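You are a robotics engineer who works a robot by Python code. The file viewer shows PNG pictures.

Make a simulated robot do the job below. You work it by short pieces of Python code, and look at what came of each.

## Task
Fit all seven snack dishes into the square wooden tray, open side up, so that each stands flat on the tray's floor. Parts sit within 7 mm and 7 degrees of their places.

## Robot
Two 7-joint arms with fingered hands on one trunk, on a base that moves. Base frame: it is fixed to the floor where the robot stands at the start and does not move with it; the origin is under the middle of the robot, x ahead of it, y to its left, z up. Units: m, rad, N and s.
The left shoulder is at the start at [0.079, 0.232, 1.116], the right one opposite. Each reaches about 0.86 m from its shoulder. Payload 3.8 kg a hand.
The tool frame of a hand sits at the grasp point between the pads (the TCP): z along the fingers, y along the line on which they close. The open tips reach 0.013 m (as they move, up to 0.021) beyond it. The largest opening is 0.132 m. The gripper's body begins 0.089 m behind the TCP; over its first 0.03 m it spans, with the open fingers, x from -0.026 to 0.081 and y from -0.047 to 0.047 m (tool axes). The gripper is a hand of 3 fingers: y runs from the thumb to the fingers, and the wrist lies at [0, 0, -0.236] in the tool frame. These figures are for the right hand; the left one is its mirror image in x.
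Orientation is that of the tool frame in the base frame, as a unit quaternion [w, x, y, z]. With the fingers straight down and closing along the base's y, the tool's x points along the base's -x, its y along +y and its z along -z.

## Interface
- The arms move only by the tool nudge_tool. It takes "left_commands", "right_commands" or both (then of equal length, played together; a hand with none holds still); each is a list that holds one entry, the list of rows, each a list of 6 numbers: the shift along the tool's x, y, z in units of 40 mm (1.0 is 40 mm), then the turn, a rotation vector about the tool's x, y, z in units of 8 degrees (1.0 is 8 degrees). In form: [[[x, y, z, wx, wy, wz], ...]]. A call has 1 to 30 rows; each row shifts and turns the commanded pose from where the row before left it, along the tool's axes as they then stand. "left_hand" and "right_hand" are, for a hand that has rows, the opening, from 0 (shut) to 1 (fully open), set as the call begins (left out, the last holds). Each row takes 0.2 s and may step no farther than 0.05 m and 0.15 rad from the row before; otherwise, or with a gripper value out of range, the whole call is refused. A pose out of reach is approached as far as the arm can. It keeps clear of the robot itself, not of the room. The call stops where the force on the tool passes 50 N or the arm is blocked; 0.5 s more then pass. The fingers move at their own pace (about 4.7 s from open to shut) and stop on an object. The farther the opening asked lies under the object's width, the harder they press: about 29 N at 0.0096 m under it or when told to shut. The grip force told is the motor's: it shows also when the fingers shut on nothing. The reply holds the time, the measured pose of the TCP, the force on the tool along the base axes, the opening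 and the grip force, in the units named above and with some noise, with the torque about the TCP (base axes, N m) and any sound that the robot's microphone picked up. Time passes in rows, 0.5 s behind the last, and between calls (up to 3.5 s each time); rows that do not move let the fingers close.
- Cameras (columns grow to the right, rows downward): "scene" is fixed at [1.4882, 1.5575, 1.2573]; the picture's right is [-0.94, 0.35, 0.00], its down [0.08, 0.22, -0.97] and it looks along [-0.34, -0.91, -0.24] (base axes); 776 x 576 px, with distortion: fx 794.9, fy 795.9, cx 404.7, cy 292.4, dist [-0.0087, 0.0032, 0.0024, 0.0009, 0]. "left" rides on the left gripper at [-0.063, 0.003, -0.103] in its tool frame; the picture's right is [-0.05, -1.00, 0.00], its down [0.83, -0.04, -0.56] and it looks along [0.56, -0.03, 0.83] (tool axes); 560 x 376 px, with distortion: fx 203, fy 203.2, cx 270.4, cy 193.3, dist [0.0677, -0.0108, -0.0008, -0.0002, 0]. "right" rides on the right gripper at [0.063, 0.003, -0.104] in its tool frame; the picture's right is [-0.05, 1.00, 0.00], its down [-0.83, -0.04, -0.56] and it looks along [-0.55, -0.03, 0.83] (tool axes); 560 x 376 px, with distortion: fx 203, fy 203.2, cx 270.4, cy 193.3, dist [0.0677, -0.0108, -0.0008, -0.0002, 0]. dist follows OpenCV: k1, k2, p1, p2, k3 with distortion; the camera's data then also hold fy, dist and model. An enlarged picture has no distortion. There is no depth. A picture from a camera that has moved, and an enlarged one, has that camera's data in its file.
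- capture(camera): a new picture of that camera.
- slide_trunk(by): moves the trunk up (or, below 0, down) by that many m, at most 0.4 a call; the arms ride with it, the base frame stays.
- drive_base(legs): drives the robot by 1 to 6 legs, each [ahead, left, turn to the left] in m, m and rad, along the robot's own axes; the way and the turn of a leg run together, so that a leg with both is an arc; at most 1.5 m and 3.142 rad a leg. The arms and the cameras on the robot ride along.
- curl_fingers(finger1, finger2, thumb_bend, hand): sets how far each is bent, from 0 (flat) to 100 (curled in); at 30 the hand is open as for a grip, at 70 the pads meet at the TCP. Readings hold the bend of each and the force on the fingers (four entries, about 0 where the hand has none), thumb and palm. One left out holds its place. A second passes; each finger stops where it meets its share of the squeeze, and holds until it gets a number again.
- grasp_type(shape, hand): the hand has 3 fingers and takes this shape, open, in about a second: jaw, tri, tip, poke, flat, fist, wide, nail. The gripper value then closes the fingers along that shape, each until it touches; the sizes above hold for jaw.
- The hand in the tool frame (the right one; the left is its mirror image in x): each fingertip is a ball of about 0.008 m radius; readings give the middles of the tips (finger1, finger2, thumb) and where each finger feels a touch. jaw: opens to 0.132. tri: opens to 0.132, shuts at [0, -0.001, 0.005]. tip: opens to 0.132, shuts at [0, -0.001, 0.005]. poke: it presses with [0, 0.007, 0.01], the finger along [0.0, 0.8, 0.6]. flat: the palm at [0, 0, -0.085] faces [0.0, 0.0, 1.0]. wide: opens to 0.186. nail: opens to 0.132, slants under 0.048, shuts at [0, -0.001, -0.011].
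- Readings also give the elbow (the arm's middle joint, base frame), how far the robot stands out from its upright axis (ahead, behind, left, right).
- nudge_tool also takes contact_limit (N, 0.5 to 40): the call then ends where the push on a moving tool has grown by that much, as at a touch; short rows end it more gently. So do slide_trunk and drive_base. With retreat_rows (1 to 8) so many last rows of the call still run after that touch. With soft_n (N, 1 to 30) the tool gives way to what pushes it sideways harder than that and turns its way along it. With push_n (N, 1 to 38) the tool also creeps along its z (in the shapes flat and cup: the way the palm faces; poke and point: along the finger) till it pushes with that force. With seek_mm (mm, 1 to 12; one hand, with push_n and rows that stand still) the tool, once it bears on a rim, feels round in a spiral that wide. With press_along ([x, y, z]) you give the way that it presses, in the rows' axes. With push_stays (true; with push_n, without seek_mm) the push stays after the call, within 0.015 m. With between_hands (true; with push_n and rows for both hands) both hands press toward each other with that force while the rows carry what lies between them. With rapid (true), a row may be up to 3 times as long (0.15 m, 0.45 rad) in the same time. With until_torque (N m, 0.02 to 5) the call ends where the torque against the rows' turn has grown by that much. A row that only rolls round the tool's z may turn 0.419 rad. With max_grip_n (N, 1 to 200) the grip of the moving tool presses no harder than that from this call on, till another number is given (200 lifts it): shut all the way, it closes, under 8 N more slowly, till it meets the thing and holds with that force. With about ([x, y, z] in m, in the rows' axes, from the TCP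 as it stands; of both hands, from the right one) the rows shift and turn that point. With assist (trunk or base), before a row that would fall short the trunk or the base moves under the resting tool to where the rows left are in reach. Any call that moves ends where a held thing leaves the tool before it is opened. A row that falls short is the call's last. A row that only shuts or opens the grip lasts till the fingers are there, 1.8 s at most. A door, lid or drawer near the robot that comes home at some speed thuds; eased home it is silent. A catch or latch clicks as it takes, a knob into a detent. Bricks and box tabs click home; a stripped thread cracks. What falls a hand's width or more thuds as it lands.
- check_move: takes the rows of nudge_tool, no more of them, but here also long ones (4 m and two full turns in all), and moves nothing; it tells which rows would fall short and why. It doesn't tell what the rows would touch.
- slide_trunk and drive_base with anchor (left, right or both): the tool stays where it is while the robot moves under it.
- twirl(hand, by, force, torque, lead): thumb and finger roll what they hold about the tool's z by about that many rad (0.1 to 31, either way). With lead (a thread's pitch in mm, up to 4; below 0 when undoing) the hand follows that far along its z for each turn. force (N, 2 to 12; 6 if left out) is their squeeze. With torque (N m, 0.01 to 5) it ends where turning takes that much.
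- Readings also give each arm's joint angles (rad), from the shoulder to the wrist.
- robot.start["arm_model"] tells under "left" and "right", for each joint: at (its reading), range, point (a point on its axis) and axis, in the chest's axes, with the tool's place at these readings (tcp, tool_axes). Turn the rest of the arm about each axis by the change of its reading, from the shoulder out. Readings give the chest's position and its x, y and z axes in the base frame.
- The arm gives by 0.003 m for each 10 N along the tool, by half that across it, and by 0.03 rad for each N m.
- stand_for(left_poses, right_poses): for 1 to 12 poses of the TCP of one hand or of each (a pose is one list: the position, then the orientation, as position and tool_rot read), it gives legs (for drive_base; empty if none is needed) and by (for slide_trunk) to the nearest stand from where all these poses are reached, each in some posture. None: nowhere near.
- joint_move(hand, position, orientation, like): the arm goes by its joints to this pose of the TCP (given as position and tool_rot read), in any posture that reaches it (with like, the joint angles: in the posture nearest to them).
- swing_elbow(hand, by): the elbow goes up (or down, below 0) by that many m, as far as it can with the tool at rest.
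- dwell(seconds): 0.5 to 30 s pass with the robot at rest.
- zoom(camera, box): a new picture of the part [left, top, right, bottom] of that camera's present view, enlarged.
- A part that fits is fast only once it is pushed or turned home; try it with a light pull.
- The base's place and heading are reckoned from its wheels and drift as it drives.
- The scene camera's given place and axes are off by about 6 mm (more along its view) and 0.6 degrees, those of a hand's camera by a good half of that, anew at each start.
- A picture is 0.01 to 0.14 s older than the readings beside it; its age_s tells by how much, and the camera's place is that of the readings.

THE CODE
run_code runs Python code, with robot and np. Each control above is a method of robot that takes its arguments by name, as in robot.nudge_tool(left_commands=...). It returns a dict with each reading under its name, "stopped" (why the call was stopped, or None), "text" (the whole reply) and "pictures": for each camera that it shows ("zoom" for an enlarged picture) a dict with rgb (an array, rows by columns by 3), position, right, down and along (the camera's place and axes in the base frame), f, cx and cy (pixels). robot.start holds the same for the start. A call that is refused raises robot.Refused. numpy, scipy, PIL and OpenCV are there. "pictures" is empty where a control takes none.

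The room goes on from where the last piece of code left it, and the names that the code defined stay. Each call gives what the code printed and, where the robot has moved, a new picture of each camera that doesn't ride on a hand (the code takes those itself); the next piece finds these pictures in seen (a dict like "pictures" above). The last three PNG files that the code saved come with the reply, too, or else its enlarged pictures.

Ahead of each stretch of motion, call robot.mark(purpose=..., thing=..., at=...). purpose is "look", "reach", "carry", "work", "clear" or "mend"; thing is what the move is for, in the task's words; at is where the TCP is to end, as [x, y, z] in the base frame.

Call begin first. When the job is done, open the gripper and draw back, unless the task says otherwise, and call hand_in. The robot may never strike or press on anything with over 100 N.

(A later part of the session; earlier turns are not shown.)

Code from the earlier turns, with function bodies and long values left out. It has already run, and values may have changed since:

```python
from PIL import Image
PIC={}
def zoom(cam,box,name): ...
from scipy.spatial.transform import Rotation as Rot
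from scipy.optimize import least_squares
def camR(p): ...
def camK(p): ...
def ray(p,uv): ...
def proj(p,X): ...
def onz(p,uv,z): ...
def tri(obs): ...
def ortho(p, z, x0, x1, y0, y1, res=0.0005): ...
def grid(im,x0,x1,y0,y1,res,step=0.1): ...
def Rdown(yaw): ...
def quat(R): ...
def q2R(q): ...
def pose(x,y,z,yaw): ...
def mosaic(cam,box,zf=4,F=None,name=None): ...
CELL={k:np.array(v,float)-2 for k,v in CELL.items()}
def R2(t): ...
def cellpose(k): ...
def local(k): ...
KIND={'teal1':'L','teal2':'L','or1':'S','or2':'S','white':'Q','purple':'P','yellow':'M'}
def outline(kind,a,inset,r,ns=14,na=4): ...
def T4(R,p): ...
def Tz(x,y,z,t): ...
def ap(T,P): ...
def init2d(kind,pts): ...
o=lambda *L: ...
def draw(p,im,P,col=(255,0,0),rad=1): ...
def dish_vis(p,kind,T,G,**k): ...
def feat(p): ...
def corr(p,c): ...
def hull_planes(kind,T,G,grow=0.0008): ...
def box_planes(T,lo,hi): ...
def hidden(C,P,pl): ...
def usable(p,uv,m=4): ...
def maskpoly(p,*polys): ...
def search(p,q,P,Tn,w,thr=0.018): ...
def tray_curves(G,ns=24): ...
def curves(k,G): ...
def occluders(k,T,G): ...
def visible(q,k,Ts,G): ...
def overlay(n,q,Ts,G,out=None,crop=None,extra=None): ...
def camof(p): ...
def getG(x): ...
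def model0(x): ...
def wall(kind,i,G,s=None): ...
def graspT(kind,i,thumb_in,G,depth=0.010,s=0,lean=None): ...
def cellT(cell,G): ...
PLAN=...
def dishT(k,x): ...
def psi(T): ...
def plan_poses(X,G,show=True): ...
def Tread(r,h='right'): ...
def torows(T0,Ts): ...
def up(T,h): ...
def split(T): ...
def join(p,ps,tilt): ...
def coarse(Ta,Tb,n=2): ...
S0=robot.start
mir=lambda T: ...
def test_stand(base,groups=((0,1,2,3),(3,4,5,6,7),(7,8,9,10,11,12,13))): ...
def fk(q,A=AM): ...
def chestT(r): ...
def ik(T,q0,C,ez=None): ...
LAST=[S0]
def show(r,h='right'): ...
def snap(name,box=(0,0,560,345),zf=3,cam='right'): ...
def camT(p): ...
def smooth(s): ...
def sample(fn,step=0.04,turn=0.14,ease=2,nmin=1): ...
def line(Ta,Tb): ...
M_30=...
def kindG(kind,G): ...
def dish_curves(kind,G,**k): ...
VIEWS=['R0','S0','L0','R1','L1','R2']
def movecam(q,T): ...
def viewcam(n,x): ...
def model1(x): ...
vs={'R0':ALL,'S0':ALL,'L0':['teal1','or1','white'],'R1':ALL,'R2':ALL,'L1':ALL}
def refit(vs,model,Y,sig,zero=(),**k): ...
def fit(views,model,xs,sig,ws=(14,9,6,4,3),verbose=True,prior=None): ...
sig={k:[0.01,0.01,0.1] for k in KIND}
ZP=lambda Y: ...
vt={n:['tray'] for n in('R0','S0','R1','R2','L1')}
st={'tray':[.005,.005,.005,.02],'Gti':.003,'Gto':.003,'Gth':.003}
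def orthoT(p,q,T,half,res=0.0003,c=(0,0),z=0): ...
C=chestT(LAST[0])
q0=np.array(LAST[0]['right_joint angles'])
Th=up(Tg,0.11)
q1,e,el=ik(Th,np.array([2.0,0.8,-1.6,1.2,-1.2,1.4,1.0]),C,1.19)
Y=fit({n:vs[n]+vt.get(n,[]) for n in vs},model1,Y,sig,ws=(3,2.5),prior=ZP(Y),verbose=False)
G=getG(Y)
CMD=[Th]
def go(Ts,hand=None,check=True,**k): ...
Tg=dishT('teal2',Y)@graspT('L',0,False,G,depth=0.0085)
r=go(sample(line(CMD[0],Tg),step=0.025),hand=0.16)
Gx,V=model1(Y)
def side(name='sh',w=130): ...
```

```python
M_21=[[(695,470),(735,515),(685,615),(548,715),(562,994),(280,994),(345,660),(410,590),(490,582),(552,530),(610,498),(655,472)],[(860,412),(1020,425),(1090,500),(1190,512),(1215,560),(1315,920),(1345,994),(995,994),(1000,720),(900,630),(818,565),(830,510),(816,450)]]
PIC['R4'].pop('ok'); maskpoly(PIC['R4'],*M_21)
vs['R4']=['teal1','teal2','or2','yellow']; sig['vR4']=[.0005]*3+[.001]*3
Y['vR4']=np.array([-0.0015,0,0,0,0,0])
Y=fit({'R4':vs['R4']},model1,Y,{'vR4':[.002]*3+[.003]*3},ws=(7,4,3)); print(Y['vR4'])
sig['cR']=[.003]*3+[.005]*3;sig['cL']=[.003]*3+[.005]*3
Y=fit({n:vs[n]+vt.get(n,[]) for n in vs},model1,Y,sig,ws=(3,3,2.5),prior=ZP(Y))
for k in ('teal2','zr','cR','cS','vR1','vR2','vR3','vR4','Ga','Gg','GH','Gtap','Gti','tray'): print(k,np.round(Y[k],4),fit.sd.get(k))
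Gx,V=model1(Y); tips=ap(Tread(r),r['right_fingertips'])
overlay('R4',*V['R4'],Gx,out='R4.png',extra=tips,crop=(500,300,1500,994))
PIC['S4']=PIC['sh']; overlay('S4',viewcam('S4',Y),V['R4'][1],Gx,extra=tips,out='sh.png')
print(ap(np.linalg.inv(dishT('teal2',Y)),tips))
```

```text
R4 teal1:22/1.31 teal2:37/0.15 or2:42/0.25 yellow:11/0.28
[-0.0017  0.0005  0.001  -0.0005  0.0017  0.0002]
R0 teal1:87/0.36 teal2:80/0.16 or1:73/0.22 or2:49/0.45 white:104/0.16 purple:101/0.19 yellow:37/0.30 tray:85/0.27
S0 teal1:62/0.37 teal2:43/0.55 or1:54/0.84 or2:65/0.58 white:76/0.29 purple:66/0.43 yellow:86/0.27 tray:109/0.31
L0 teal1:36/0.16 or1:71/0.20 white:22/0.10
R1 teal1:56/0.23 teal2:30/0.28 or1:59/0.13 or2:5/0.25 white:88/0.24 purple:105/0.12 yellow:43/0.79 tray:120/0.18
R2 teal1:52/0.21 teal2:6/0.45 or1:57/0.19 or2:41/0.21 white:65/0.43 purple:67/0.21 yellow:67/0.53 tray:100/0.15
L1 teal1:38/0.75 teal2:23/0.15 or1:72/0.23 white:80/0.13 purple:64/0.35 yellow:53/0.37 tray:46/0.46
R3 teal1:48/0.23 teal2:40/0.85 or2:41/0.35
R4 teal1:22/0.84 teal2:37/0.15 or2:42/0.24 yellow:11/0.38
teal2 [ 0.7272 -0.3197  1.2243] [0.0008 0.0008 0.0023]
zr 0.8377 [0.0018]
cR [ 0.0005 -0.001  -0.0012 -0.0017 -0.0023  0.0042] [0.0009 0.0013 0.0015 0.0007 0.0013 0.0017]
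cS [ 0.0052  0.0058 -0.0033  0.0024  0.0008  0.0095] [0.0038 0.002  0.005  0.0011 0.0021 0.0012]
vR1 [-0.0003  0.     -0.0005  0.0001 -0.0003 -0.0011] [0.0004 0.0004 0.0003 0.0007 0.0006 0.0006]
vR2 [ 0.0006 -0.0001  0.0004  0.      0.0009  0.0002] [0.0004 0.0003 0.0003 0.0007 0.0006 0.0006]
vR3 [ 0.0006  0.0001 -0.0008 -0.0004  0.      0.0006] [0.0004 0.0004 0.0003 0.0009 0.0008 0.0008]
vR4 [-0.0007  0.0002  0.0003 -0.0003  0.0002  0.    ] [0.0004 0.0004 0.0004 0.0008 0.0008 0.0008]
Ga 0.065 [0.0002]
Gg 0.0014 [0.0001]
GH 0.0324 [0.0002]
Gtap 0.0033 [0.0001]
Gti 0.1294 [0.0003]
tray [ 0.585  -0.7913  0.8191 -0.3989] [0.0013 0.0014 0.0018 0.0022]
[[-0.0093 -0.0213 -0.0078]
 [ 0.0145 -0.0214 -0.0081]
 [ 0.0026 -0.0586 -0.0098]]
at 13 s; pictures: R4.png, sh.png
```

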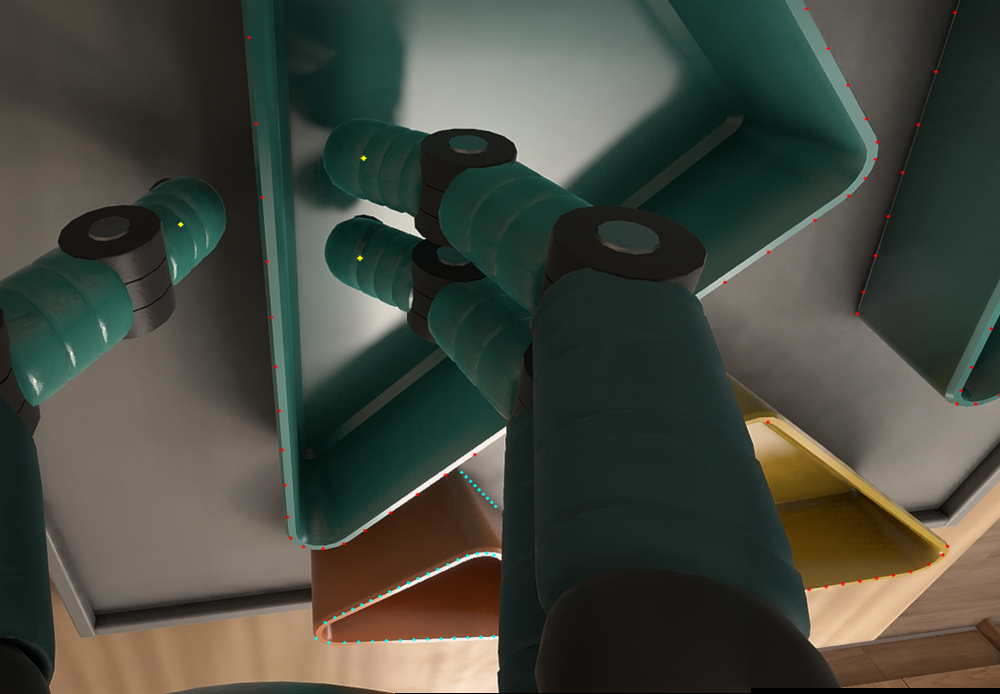

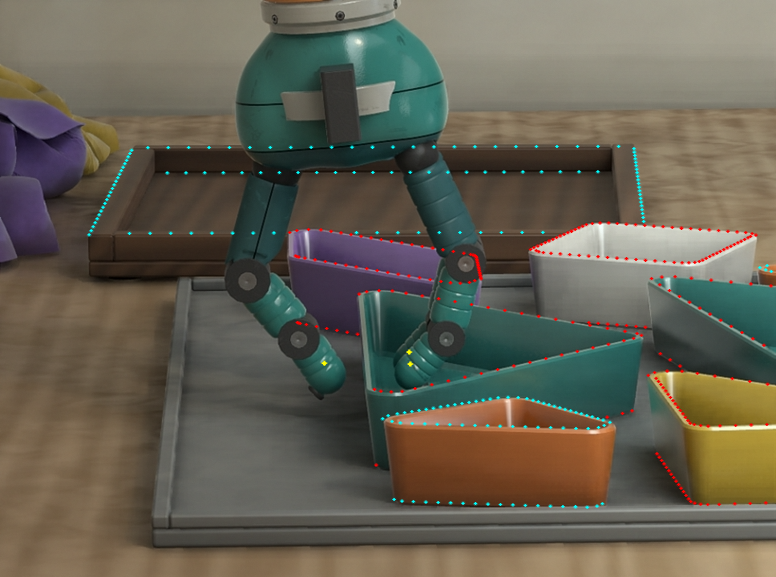

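```python
EXTRA=[None]
def fit(views,model,xs,sig,ws=(14,9,6,4,3),verbose=True,prior=None,extra=None):
    x0=dict(xs); x0.update({k:v for k,v in (prior or {}).items() if k in sig})
    keys=list(sig); sz=[np.size(x0[k]) for k in keys]; S=np.concatenate([np.broadcast_to(sig[k],np.size(x0[k])) for k in keys]).astype(float)
    def un(z):
        x=dict(xs);i=0
        for k,n in zip(keys,sz): x[k]=x0[k]+(z[i:i+n]*S[i:i+n]).reshape(np.shape(x0[k])); i+=n
        return x
    z=np.concatenate([np.ravel(xs[k]-x0[k]) for k in keys])/S
    for w in ws:
        Gx,V=model(un(z)); M=[]
        for n,ks in views.items():
            q,Ts=V[n]
            for k in ks:
                P,Tn,Yy,ok=visible(q,k,Ts,Gx); i=np.where(ok)[0]
                if len(i)==0: continue
                uv,nn,g=search(PIC[n],q,P[i],Tn[i],w)
                if g.any(): M.append((n,k,i[g],uv[g],nn[g]))
        cc={}
        def res(z,parts=False):
            x=un(z); Gx,V=model(x); r=[]; gk=tuple(Gx.values())
            for n,k,i,uv,nn in M:
                kk=(KIND.get(k,k),gk)
                if kk not in cc: cc[kk]=curves(k,Gx)[0]
                r.append(((proj(V[n][0],ap(V[n][1][k],cc[kk][i]))-uv)*nn).sum(1))
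            if parts: return r
            r=np.concatenate(r); c=max(0.7,w/4)
            return np.r_[np.sign(r)*c*np.sqrt(np.log1p((r/c)**2))/1.5,z,extra(x) if extra else []]
        sol=least_squares(res,z,max_nfev=10); z=sol.x
    fit.M=M; fit.r=res(z,True)
    if verbose:
        for n in views: print(n,' '.join('%s:%d/%.2f'%(m[1],len(r),np.median(np.abs(r))) for m,r in zip(M,fit.r) if m[0]==n))
    fit.sd={}; sd=np.sqrt(np.diag(np.linalg.inv(sol.jac.T@sol.jac)))*S; i=0
    for k,n in zip(keys,sz): fit.sd[k]=sd[i:i+n]; i+=n
    return un(z)
def meanT(Ts): return T4(Rot.from_matrix([T[:3,:3] for T in Ts]).mean().as_matrix(),np.mean([T[:3,3] for T in Ts],0))
def TCnom(): return meanT([np.linalg.inv(Tread(p['read']))@camT(p) for n,p in PIC.items() if n[0]=='R' and 'read' in p])
PIC['R0']['read']=S0; TC=TCnom(); print(TC)
tipsT=np.array(r['right_fingertips']); T_4=camT(PIC['R4'])@np.linalg.inv(TC); print(T_4[:3,3]-CMD[0][:3,3])
def tipres(x):
    Tt=camT(corr(camof(PIC['R4']),x['vR4']))@np.linalg.inv(TC); tp=ap(Tt,tipsT)
    return np.r_[(proj(viewcam('S4',x),tp[[1,2]])-[[413,371],[327,376]]).ravel()/2,(proj(viewcam('R4',x),tp)-[[864,457],[860,551],[687,516]]).ravel()/4]
Y=fit({n:vs[n]+vt.get(n,[]) for n in vs},model1,Y,sig,ws=(3,3,2.5),prior=ZP(Y),extra=tipres,verbose=False)
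for k in ('teal2','zr','cR','cS','vR1','vR2','vR3','vR4','Ga','Gg','GH','Gtap','Gti','Gth','tray'): print(k,np.round(Y[k],4),fit.sd.get(k))
print(tipres(Y)); G=getG(Y)
Tg=dishT('teal2',Y)@graspT('L',0,False,G,depth=0.008); print(Tg[:3,3]-CMD[0][:3,3])
```

```text
[[-0.052  -0.8309 -0.5539  0.0623]
 [ 0.9986 -0.043  -0.0293  0.0043]
 [ 0.0005 -0.5547  0.8321 -0.1041]
 [ 0.      0.      0.      1.    ]]
[ 0.001   0.0014 -0.0011]
teal2 [ 0.7285 -0.3202  1.2246] [0.0005 0.0006 0.0021]
zr 0.839 [0.001]
cR [-0.0011  0.0004 -0.003  -0.0018 -0.0019  0.004 ] [0.0004 0.0005 0.001  0.0007 0.0011 0.0015]
cS [ 0.0038  0.0049 -0.0088  0.0033 -0.      0.0095] [0.0035 0.0014 0.0041 0.0007 0.0017 0.0012]
vR1 [-0.0002  0.0002 -0.0006 -0.0001 -0.0002 -0.001 ] [0.0004 0.0004 0.0003 0.0007 0.0006 0.0006]
vR2 [ 0.0007  0.0001  0.0005 -0.0001  0.0009  0.0004] [0.0003 0.0003 0.0003 0.0007 0.0006 0.0006]
vR3 [ 0.0007 -0.     -0.0009 -0.0002  0.0003  0.0005] [0.0004 0.0004 0.0003 0.0009 0.0009 0.0008]
vR4 [-0.0005 -0.0002  0.0005 -0.      0.0001 -0.0001] [0.0004 0.0003 0.0004 0.0008 0.0008 0.0008]
Ga 0.0653 [0.0002]
Gg 0.0014 [0.0001]
GH 0.0325 [0.0001]
Gtap 0.0033 [0.0001]
Gti 0.1297 [0.0003]
Gth 0.0124 [0.0002]
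tray [ 0.5858 -0.7933  0.8204 -0.3987] [0.0009 0.0009 0.001  0.0019]
[-0.1426  1.255  -0.0379 -1.5998 -0.4425 -0.7149 -0.2687  0.3181 -0.8544  0.8386]
[ 0.0009 -0.0013  0.0023]
at 13 s; pictures: none, as the robot has not moved
```

```python
r=go([Tg],hand=0.0); print(r['right_fingertips'])
if r['right_gripper_force']>5:
    Tl=up(Tg,0.06)
    robot.mark(purpose='carry',thing='large teal snack dish',at=[0.635,-0.675,0.837])
    r=go(sample(line(CMD[0],Tl),step=0.015)); print(r['right_fingertips'])
snap('R5'); side()
```

```text
t 14.2 stopped: None | p [ 0.7679 -0.3328  0.8358] psi 160.03 tilt [-5.94 -0.11] | F [0.0, 0.0, 0.1] M [-0.01, -0.04, -0.01] | w 0.0092 grip 0.0 [0.1, 0.1, 0.0, 0.1, 0.0, 0.0] | q [1.965, 0.864, -1.606, 1.218, -1.269, 1.384, 1.079] chest [0.2058, -0.1763, 1.0985]
    {"right joints allow a turn about the tool's z of": [1.92, -4.014]}
    rows 1 off aim mm [1.9 1.  0.1] deg [-0.07 -0.12  0.14]
[[0.0132, 0.0134, 0.0053], [-0.0116, 0.0133, 0.0051], [0.0005, -0.0129, 0.0036]]
at 14 s; pictures: scene, R5.png, sh.png
```

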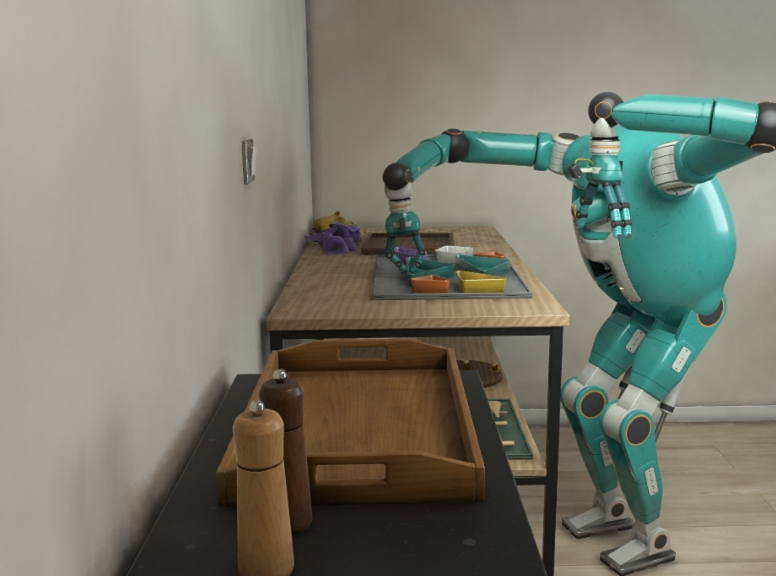

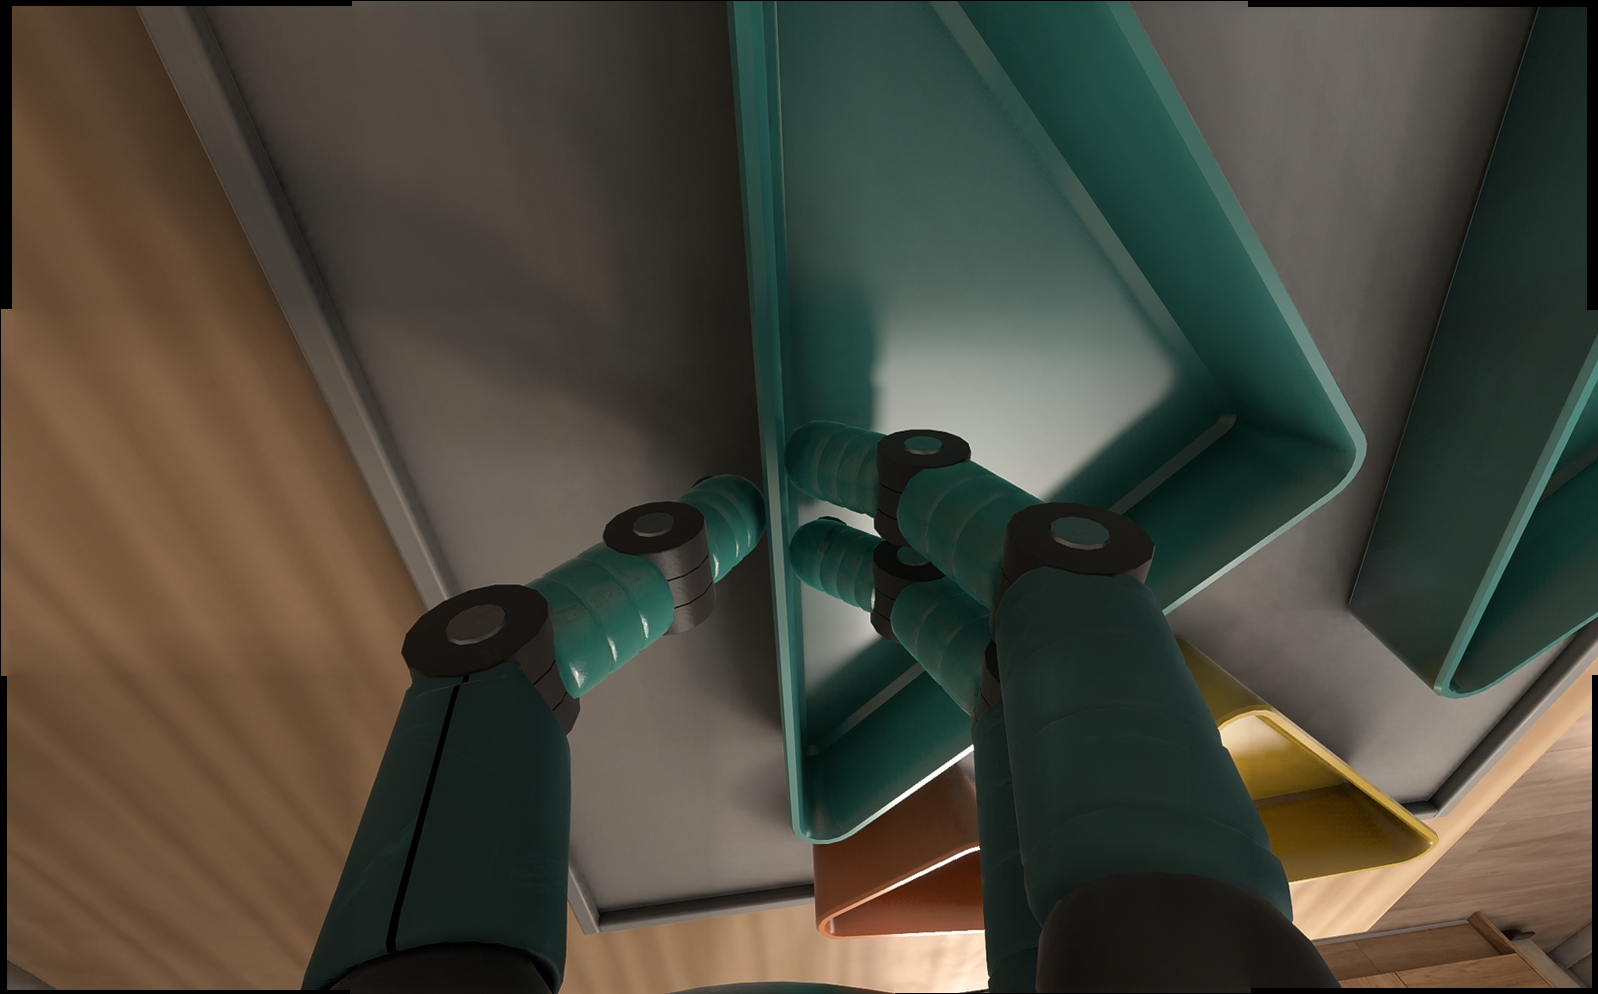

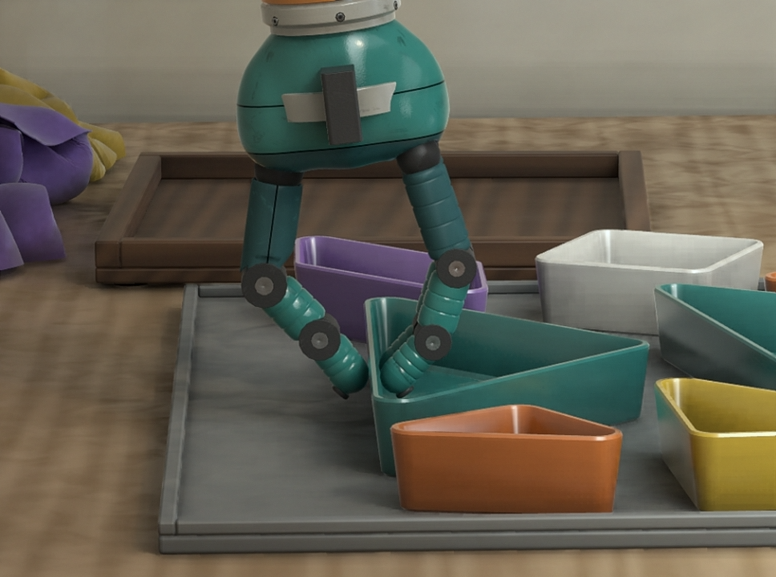

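```python
r=go([Tg,Tg],hand=0.0); print(r['right_fingertips'])
if r['right_gripper_force']>5:
    Tl=up(Tg,0.06)
    robot.mark(purpose='carry',thing='large teal snack dish',at=[0.635,-0.675,0.837])
    r=go(sample(line(CMD[0],Tl),step=0.015)); print(r['right_fingertips'])
snap('R6'); side()
```

```text
t 15.2 stopped: None | p [ 0.766  -0.3322  0.8351] psi 160.03 tilt [-6.04 -0.17] | F [0.0, 0.4, -0.4] M [0.04, 0.04, 0.01] | w 0.0014 grip 29.0 [13.7, 13.6, 0.0, 0.0, 26.8, 0.0] | q [1.965, 0.864, -1.606, 1.218, -1.267, 1.384, 1.079] chest [0.2059, -0.1764, 1.0985]
    {'left_mean force': [0.32, 0.07, -0.04], 'right_mean force': [-0.63, 0.1, 0.23], 'right_touch': [[0.0122, 0.0028, 0.0034], [-0.0118, 0.002, 0.0043], [0.0003, -0.0013, 0.003]], "right joints allow a turn about the tool's z of": [1.92, -4.014]}
    rows 2 off aim mm [ 0.   1.6 -0.6] deg [-0.17 -0.19  0.13]
[[0.0115, 0.0071, 0.0038], [-0.0116, 0.007, 0.0038], [0.0004, -0.0072, 0.0031]]
t 17.1 stopped: None | p [ 0.7657 -0.3333  0.8955] psi 160.04 tilt [-5.75 -0.39] | F [-0.5, 0.1, -3.9] M [-0.04, -0.08, 0.02] | w 0.0007 grip 28.9 [14.0, 14.3, 0.0, 0.1, 27.5, 0.0] | q [2.051, 0.902, -1.571, 1.236, -1.232, 1.485, 1.089] chest [0.206, -0.1764, 1.0985]
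    {'right_touch': [[0.0117, 0.0041, 0.0032], [-0.0108, 0.004, 0.0028], [0.0006, -0.0004, 0.0045]], "right joints allow a turn about the tool's z of": [1.92, -4.014]}
    rows 7 off aim mm [-0.3  0.5 -0.2] deg [ 0.12 -0.4   0.12]
[[0.0122, 0.0076, 0.0047], [-0.0122, 0.0085, 0.0051], [-0.0005, -0.0059, 0.0026]]
at 17 s; pictures: scene, R6.png, sh.png
```

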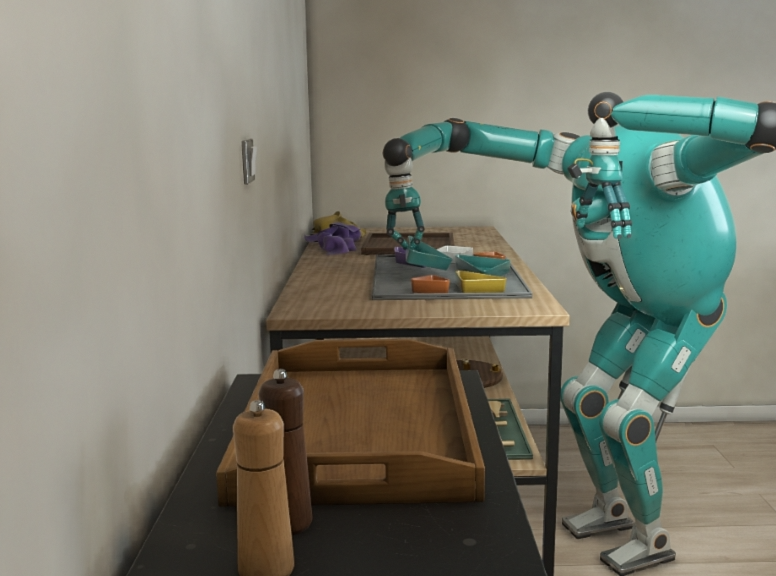

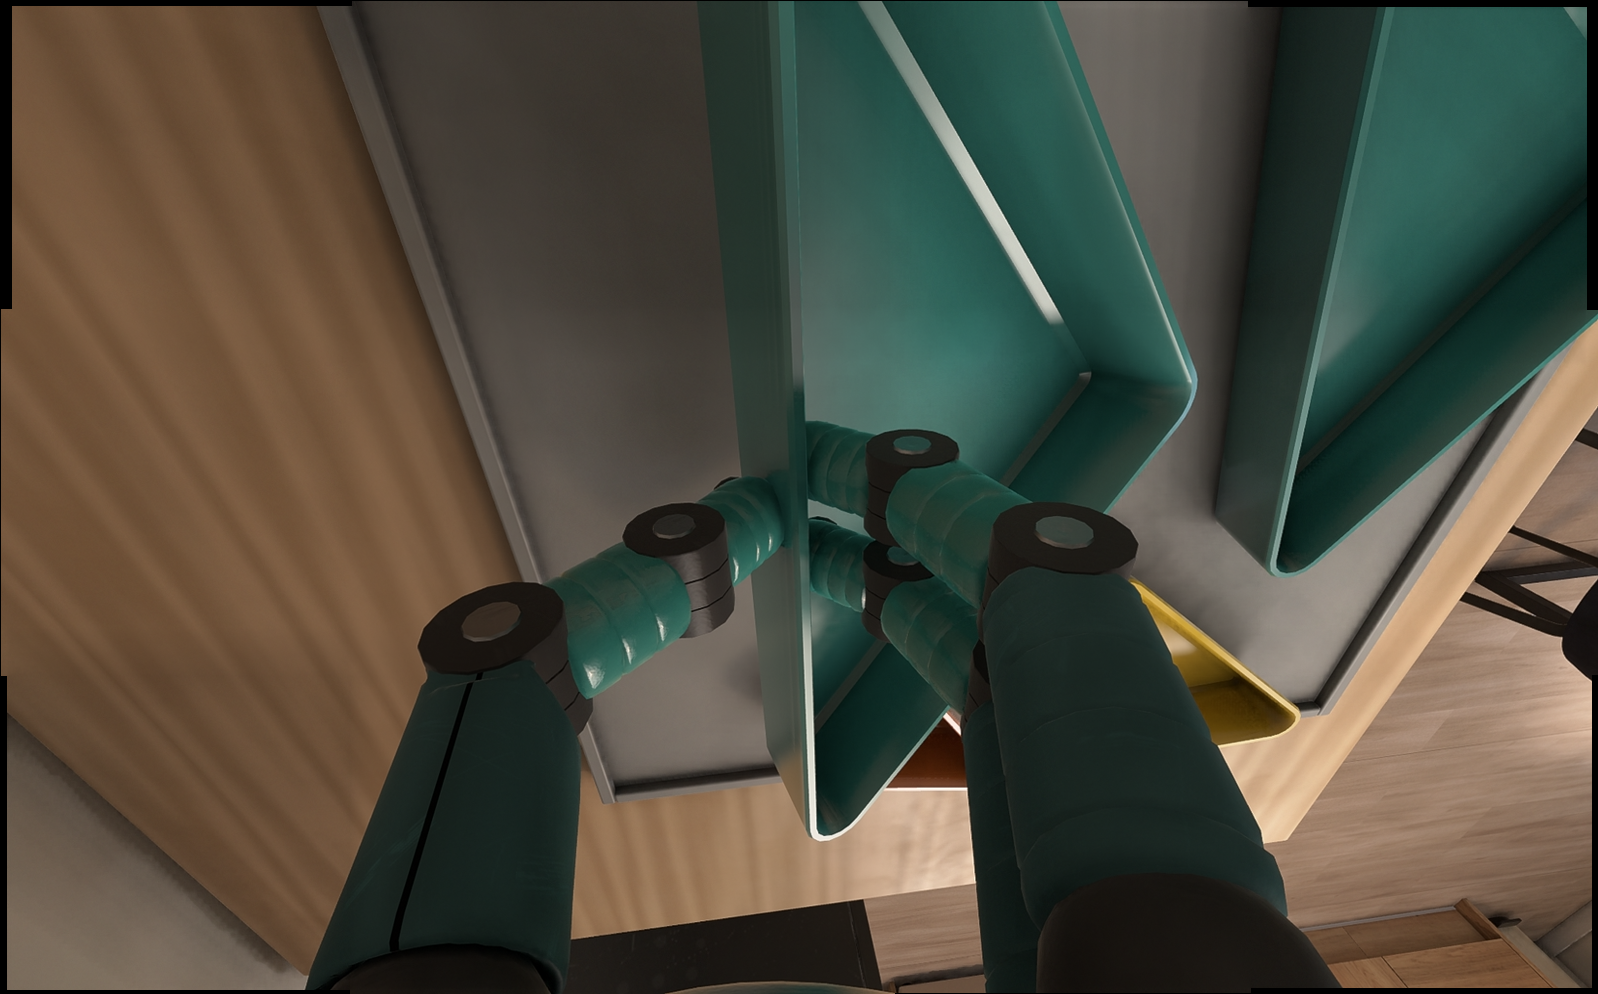

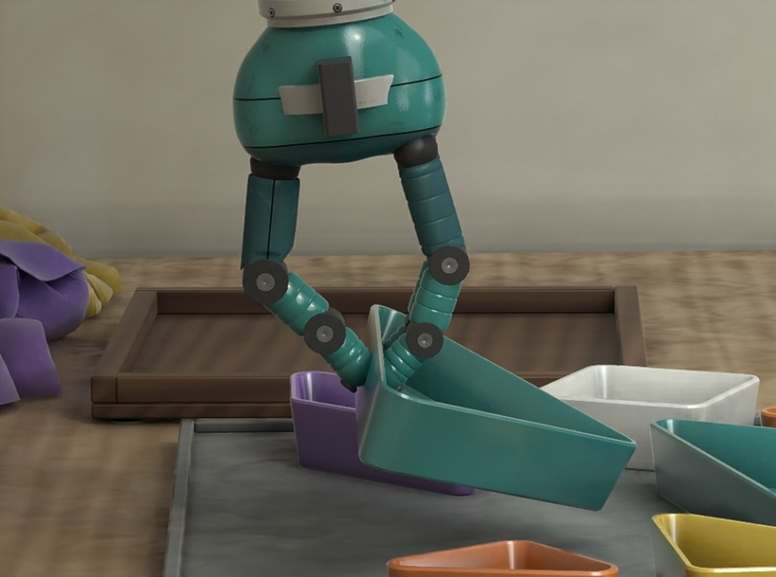

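```python
M_0=[[(750,468),(785,490),(785,560),(742,620),(598,715),(585,994),(298,994),(412,645),(470,578),(560,572),(618,530),(670,495),(715,470)],[(808,412),(960,425),(1030,498),(1125,508),(1148,560),(1290,920),(1345,994),(975,994),(955,720),(858,630),(810,600)]]
maskpoly(PIC['R6'],*M_0)
def Tv(v): return T4(Rot.from_rotvec(v[3:]).as_matrix(),v[:3])
def vT(T): return np.r_[T[:3,3],Rot.from_matrix(T[:3,:3]).as_rotvec()]
def toolof(n,x): return camT(corr(camof(PIC[n]),x.get('v'+n,np.zeros(6))))@np.linalg.inv(TC)
WORLD={k:dishT(k,Y) for k in KIND}; WORLD['tray']=Tz(*Y['tray'])
def held_fit(n,k,g,sag=0,others=(),ws=(14,9,6,4,3),sview=None):
    """pose of the held dish in the tool frame; g = tool in the dish frame as expected"""
    H0=Tv(np.r_[0,0,0.004,np.radians(sag),0,0])@Tv(np.r_[0,0,-0.004,0,0,0])@np.linalg.inv(g)
    def m(x):
        Ts=dict(WORLD); Ts[k]=toolof(n,x)@Tv(x['h'])@H0
        V={n:(viewcam(n,x),Ts)}
        if sview: V[sview]=(viewcam(sview,x),Ts)
        return G,V
    x=dict(Y); x['h']=np.zeros(6); x['v'+n]=np.zeros(6)
    s={'h':[.002,.001,.003,.08,.04,.03]}
    if others: s['v'+n]=[.001]*3+[.002]*3
    x=fit({n:[k]+list(others)},m,x,s,ws=ws)
    H=Tv(x['h'])@H0; V=m(x)[1]; overlay(n,*V[n],G,out=n+'.png')
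    if sview: overlay(sview,*V[sview],G,out='sh.png')
    Td=V[n][1][k]
    print('h',x['h'],'sd',fit.sd['h'],'view',x['v'+n]); print('pinch in dish frame',ap(np.linalg.inv(H),[0,0,0.004]),'dish tilt (about its x,y) deg',np.degrees([np.arcsin(Td[2,1]),-np.arcsin(Td[2,0])]))
    Y['v'+n]=x['v'+n]
    return H,Td
PIC['S6']=PIC['sh']
g=graspT('L',0,False,G,depth=0.008)
H,Td=held_fit('R6','teal2',g,sag=17,others=['teal1','yellow'],sview='S6')
```

```text
R6 teal2:38/0.27 teal1:36/0.35 yellow:7/0.57
h [-0.002   0.0015 -0.0006  0.0235  0.0106  0.0013] sd [0.0008 0.0001 0.0004 0.0029 0.008  0.0012] view [-0.0009  0.0011  0.0006 -0.0008 -0.0006  0.0004]
pinch in dish frame [-0.002  -0.0404 -0.0084] dish tilt (about its x,y) deg [-18.3728   0.3861]
at 17 s; pictures: R6.png, sh.png
```

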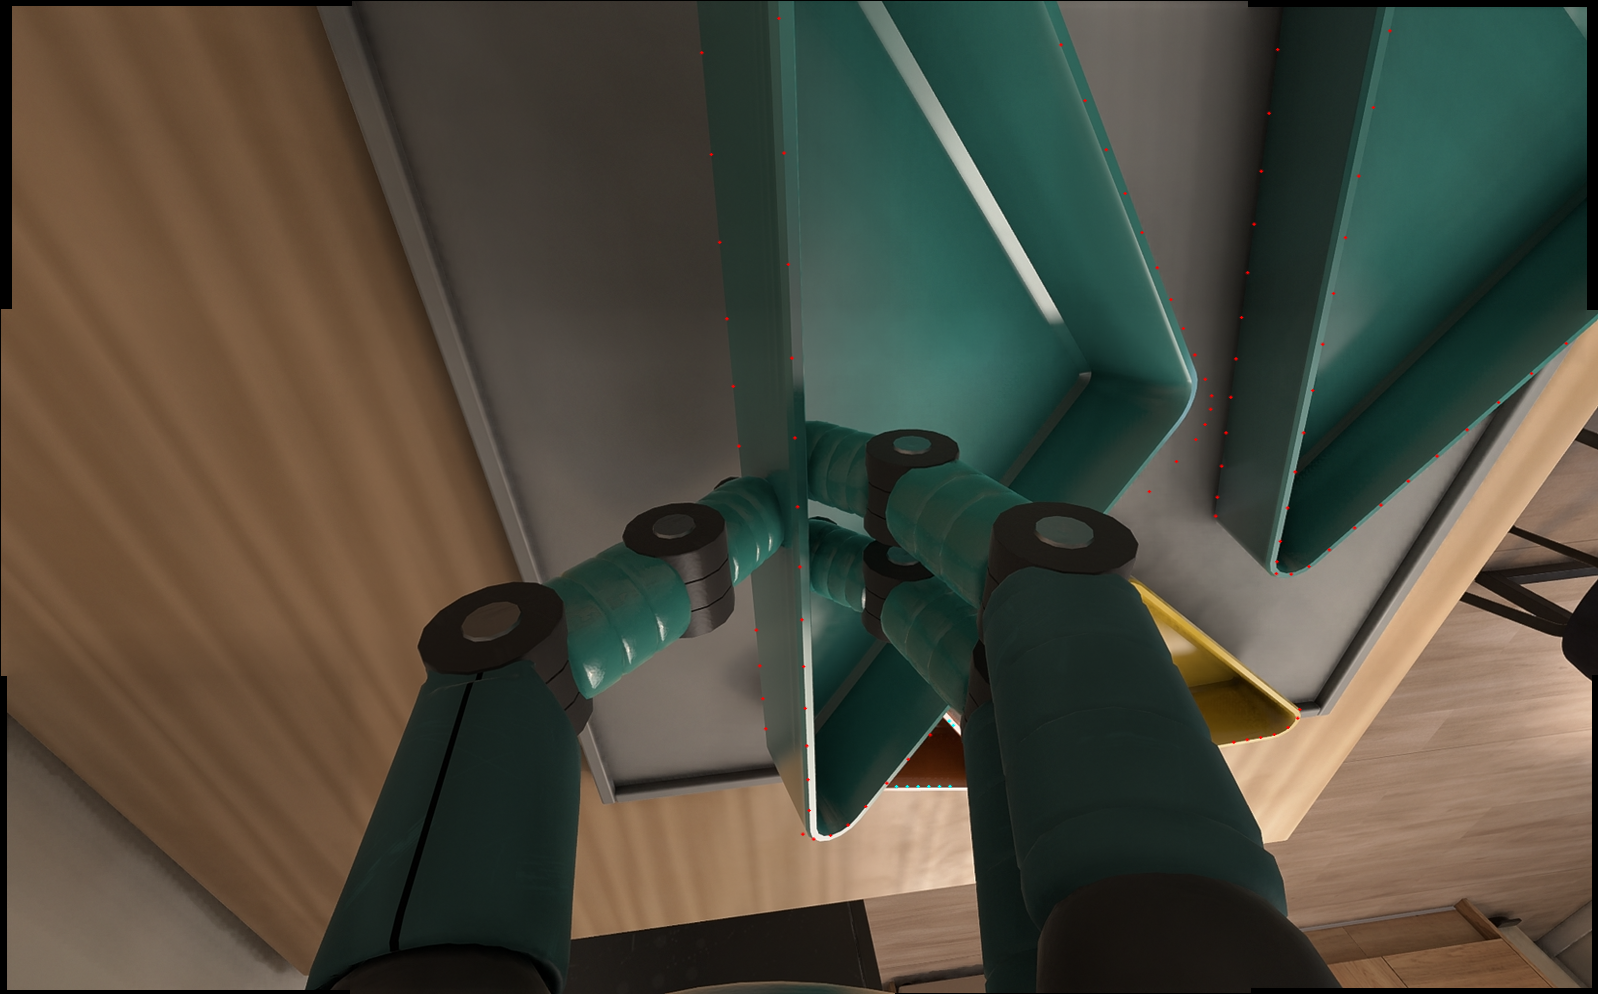

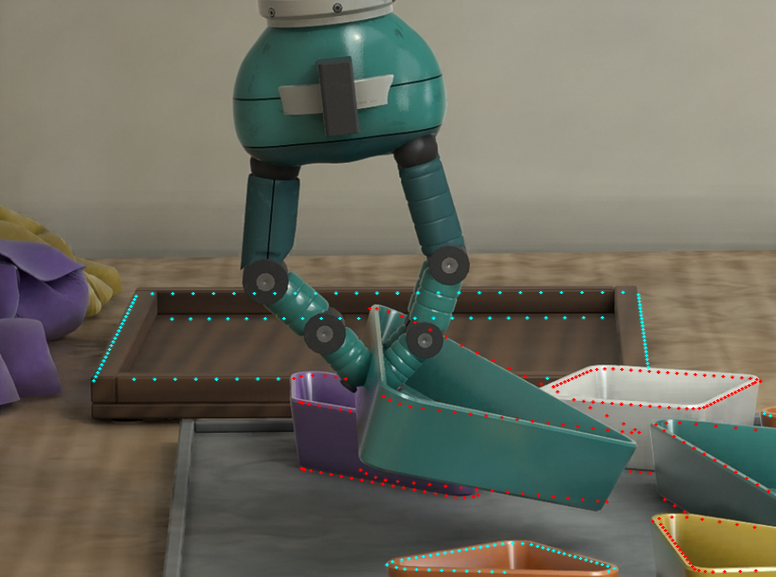

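```python
Y['cS']=Y['cS']+Y['vS0']; Y['vS0']=np.zeros(6); sig.pop('vS0',None)
Y=fit({n:vs[n]+vt.get(n,[]) for n in vs},model1,Y,sig,ws=(3,3,2.5),prior=ZP(Y),extra=tipres,verbose=False)
for k in ('teal2','zr','cR','cS','vR1','vR2','vR3','vR4','Ga','Gg','GH','Gtap','Gti','Gth','tray'): print(k,np.round(Y[k],4),fit.sd.get(k))
print(tipres(Y)); G=getG(Y)
WORLD={k:dishT(k,Y) for k in KIND}; WORLD['tray']=Tz(*Y['tray'])
H,Td=held_fit('R6','teal2',g,sag=21,others=['teal1','yellow'],sview='S6')
from scipy.optimize import linprog
def spread(G,fixed={}):
    names=[p[1] for p in PLAN]; n=len(names); A=[];b=[]
    for i,c in enumerate(names):
        Vc=CELL[c]
        for j in range(len(Vc)):
            p0,p1=Vc[j],Vc[(j+1)%len(Vc)]; e=(p1-p0)/np.linalg.norm(p1-p0); nn=np.array([e[1],-e[0]])
            if abs(nn@p0-2)<1e-6 and max(abs(nn))>0.99:
                row=np.zeros(2*n+1); row[2*i:2*i+2]=nn; row[-1]=0.5; A.append(row); b.append(G['ti']-2*G['a']+G['g']+G['tap']*(1-G['th']/G['H']))
            for i2,c2 in enumerate(names):
                if i2<=i: continue
                on=[e@v for v in CELL[c2] if abs(nn@(v-p0))<1e-6]
                if len(on)==2 and min(max(on),e@p1)-max(min(on),e@p0)>0.1:
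                    row=np.zeros(2*n+1); row[2*i:2*i+2]=nn; row[2*i2:2*i2+2]=-nn; row[-1]=1; A.append(row); b.append(2*G['g'])
    A=np.array(A);b=np.array(b)*1000
    from scipy.optimize import minimize
    f=lambda d:np.exp(-2*(b-A[:,:-1]@d)/A[:,-1]).sum()
    d=minimize(lambda d:np.log(f(d)),np.zeros(2*n)).x
    print('gaps mm',(b-A[:,:-1]@d).round(1),A[:,-1])
    return {c:R2(np.pi/2)@d[2*i:2*i+2]/1000 for i,c in enumerate(names)}
OFF=spread(G); print(OFF)
```

```text
teal2 [ 0.7285 -0.3207  1.2236] [0.0005 0.0005 0.0019]
zr 0.8402 [0.0006]
cR [-0.0013  0.0007 -0.0044 -0.0019 -0.0027  0.0048] [0.0004 0.0004 0.0006 0.0007 0.0011 0.0013]
cS [ 0.002   0.0034 -0.0105  0.0024  0.0013  0.0098] [0.0034 0.001  0.0039 0.0004 0.0016 0.0006]
vR1 [-0.0002  0.0003 -0.0005 -0.0001 -0.0003 -0.001 ] [0.0004 0.0004 0.0003 0.0007 0.0006 0.0006]
vR2 [ 0.0006  0.0002  0.0005 -0.0001  0.0008  0.0004] [0.0003 0.0003 0.0003 0.0007 0.0006 0.0006]
vR3 [ 0.0008 -0.0001 -0.0008 -0.0001  0.0003  0.0006] [0.0004 0.0004 0.0003 0.0009 0.0008 0.0008]
vR4 [-0.0004 -0.0002  0.0006 -0.0001  0.0003 -0.    ] [0.0004 0.0003 0.0004 0.0008 0.0008 0.0008]
Ga 0.0653 [0.0002]
Gg 0.0015 [0.0001]
GH 0.0325 [0.0001]
Gtap 0.0033 [0.0001]
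Gti 0.1299 [0.0003]
Gth 0.0124 [0.0002]
tray [ 0.5853 -0.794   0.8215 -0.3999] [0.0008 0.0008 0.0006 0.0017]
[-0.7078  0.8634 -0.5809 -1.9795 -0.4376 -0.8733 -0.2271 -0.0707 -0.3587  0.5535]
R6 teal2:42/0.88 teal1:36/0.33 yellow:7/0.45
h [ 0.0033  0.0013  0.0015 -0.0223 -0.0396 -0.0022] sd [0.0013 0.0001 0.0006 0.0049 0.0134 0.0019] view [-0.0008  0.001   0.0005 -0.0007 -0.0006  0.0004]
pinch in dish frame [ 0.0032 -0.0413 -0.0067] dish tilt (about its x,y) deg [-19.7267  -2.4909]
gaps mm [1.8 3.5 4.  3.8 1.8 4.  3.8 4.  4.  2.1 2.1 2.  3.6 3.8 3.8 2. ] [0.5 1.  1.  1.  0.5 1.  1.  1.  1.  0.5 0.5 0.5 1.  1.  1.  0.5]
{'A': array([-0.0005,  0.001 ]), 'B': array([-0.001 ,  0.0005]), 'med': array([ 0.0008, -0.0008]), 'par': array([0.0008, 0.0009]), 's2': array([0.0001, 0.0004]), 'sq': array([-0.0004, -0.0004]), 's1': array([-0.0011, -0.0008])}
at 17 s; pictures: R6.png, sh.png
```

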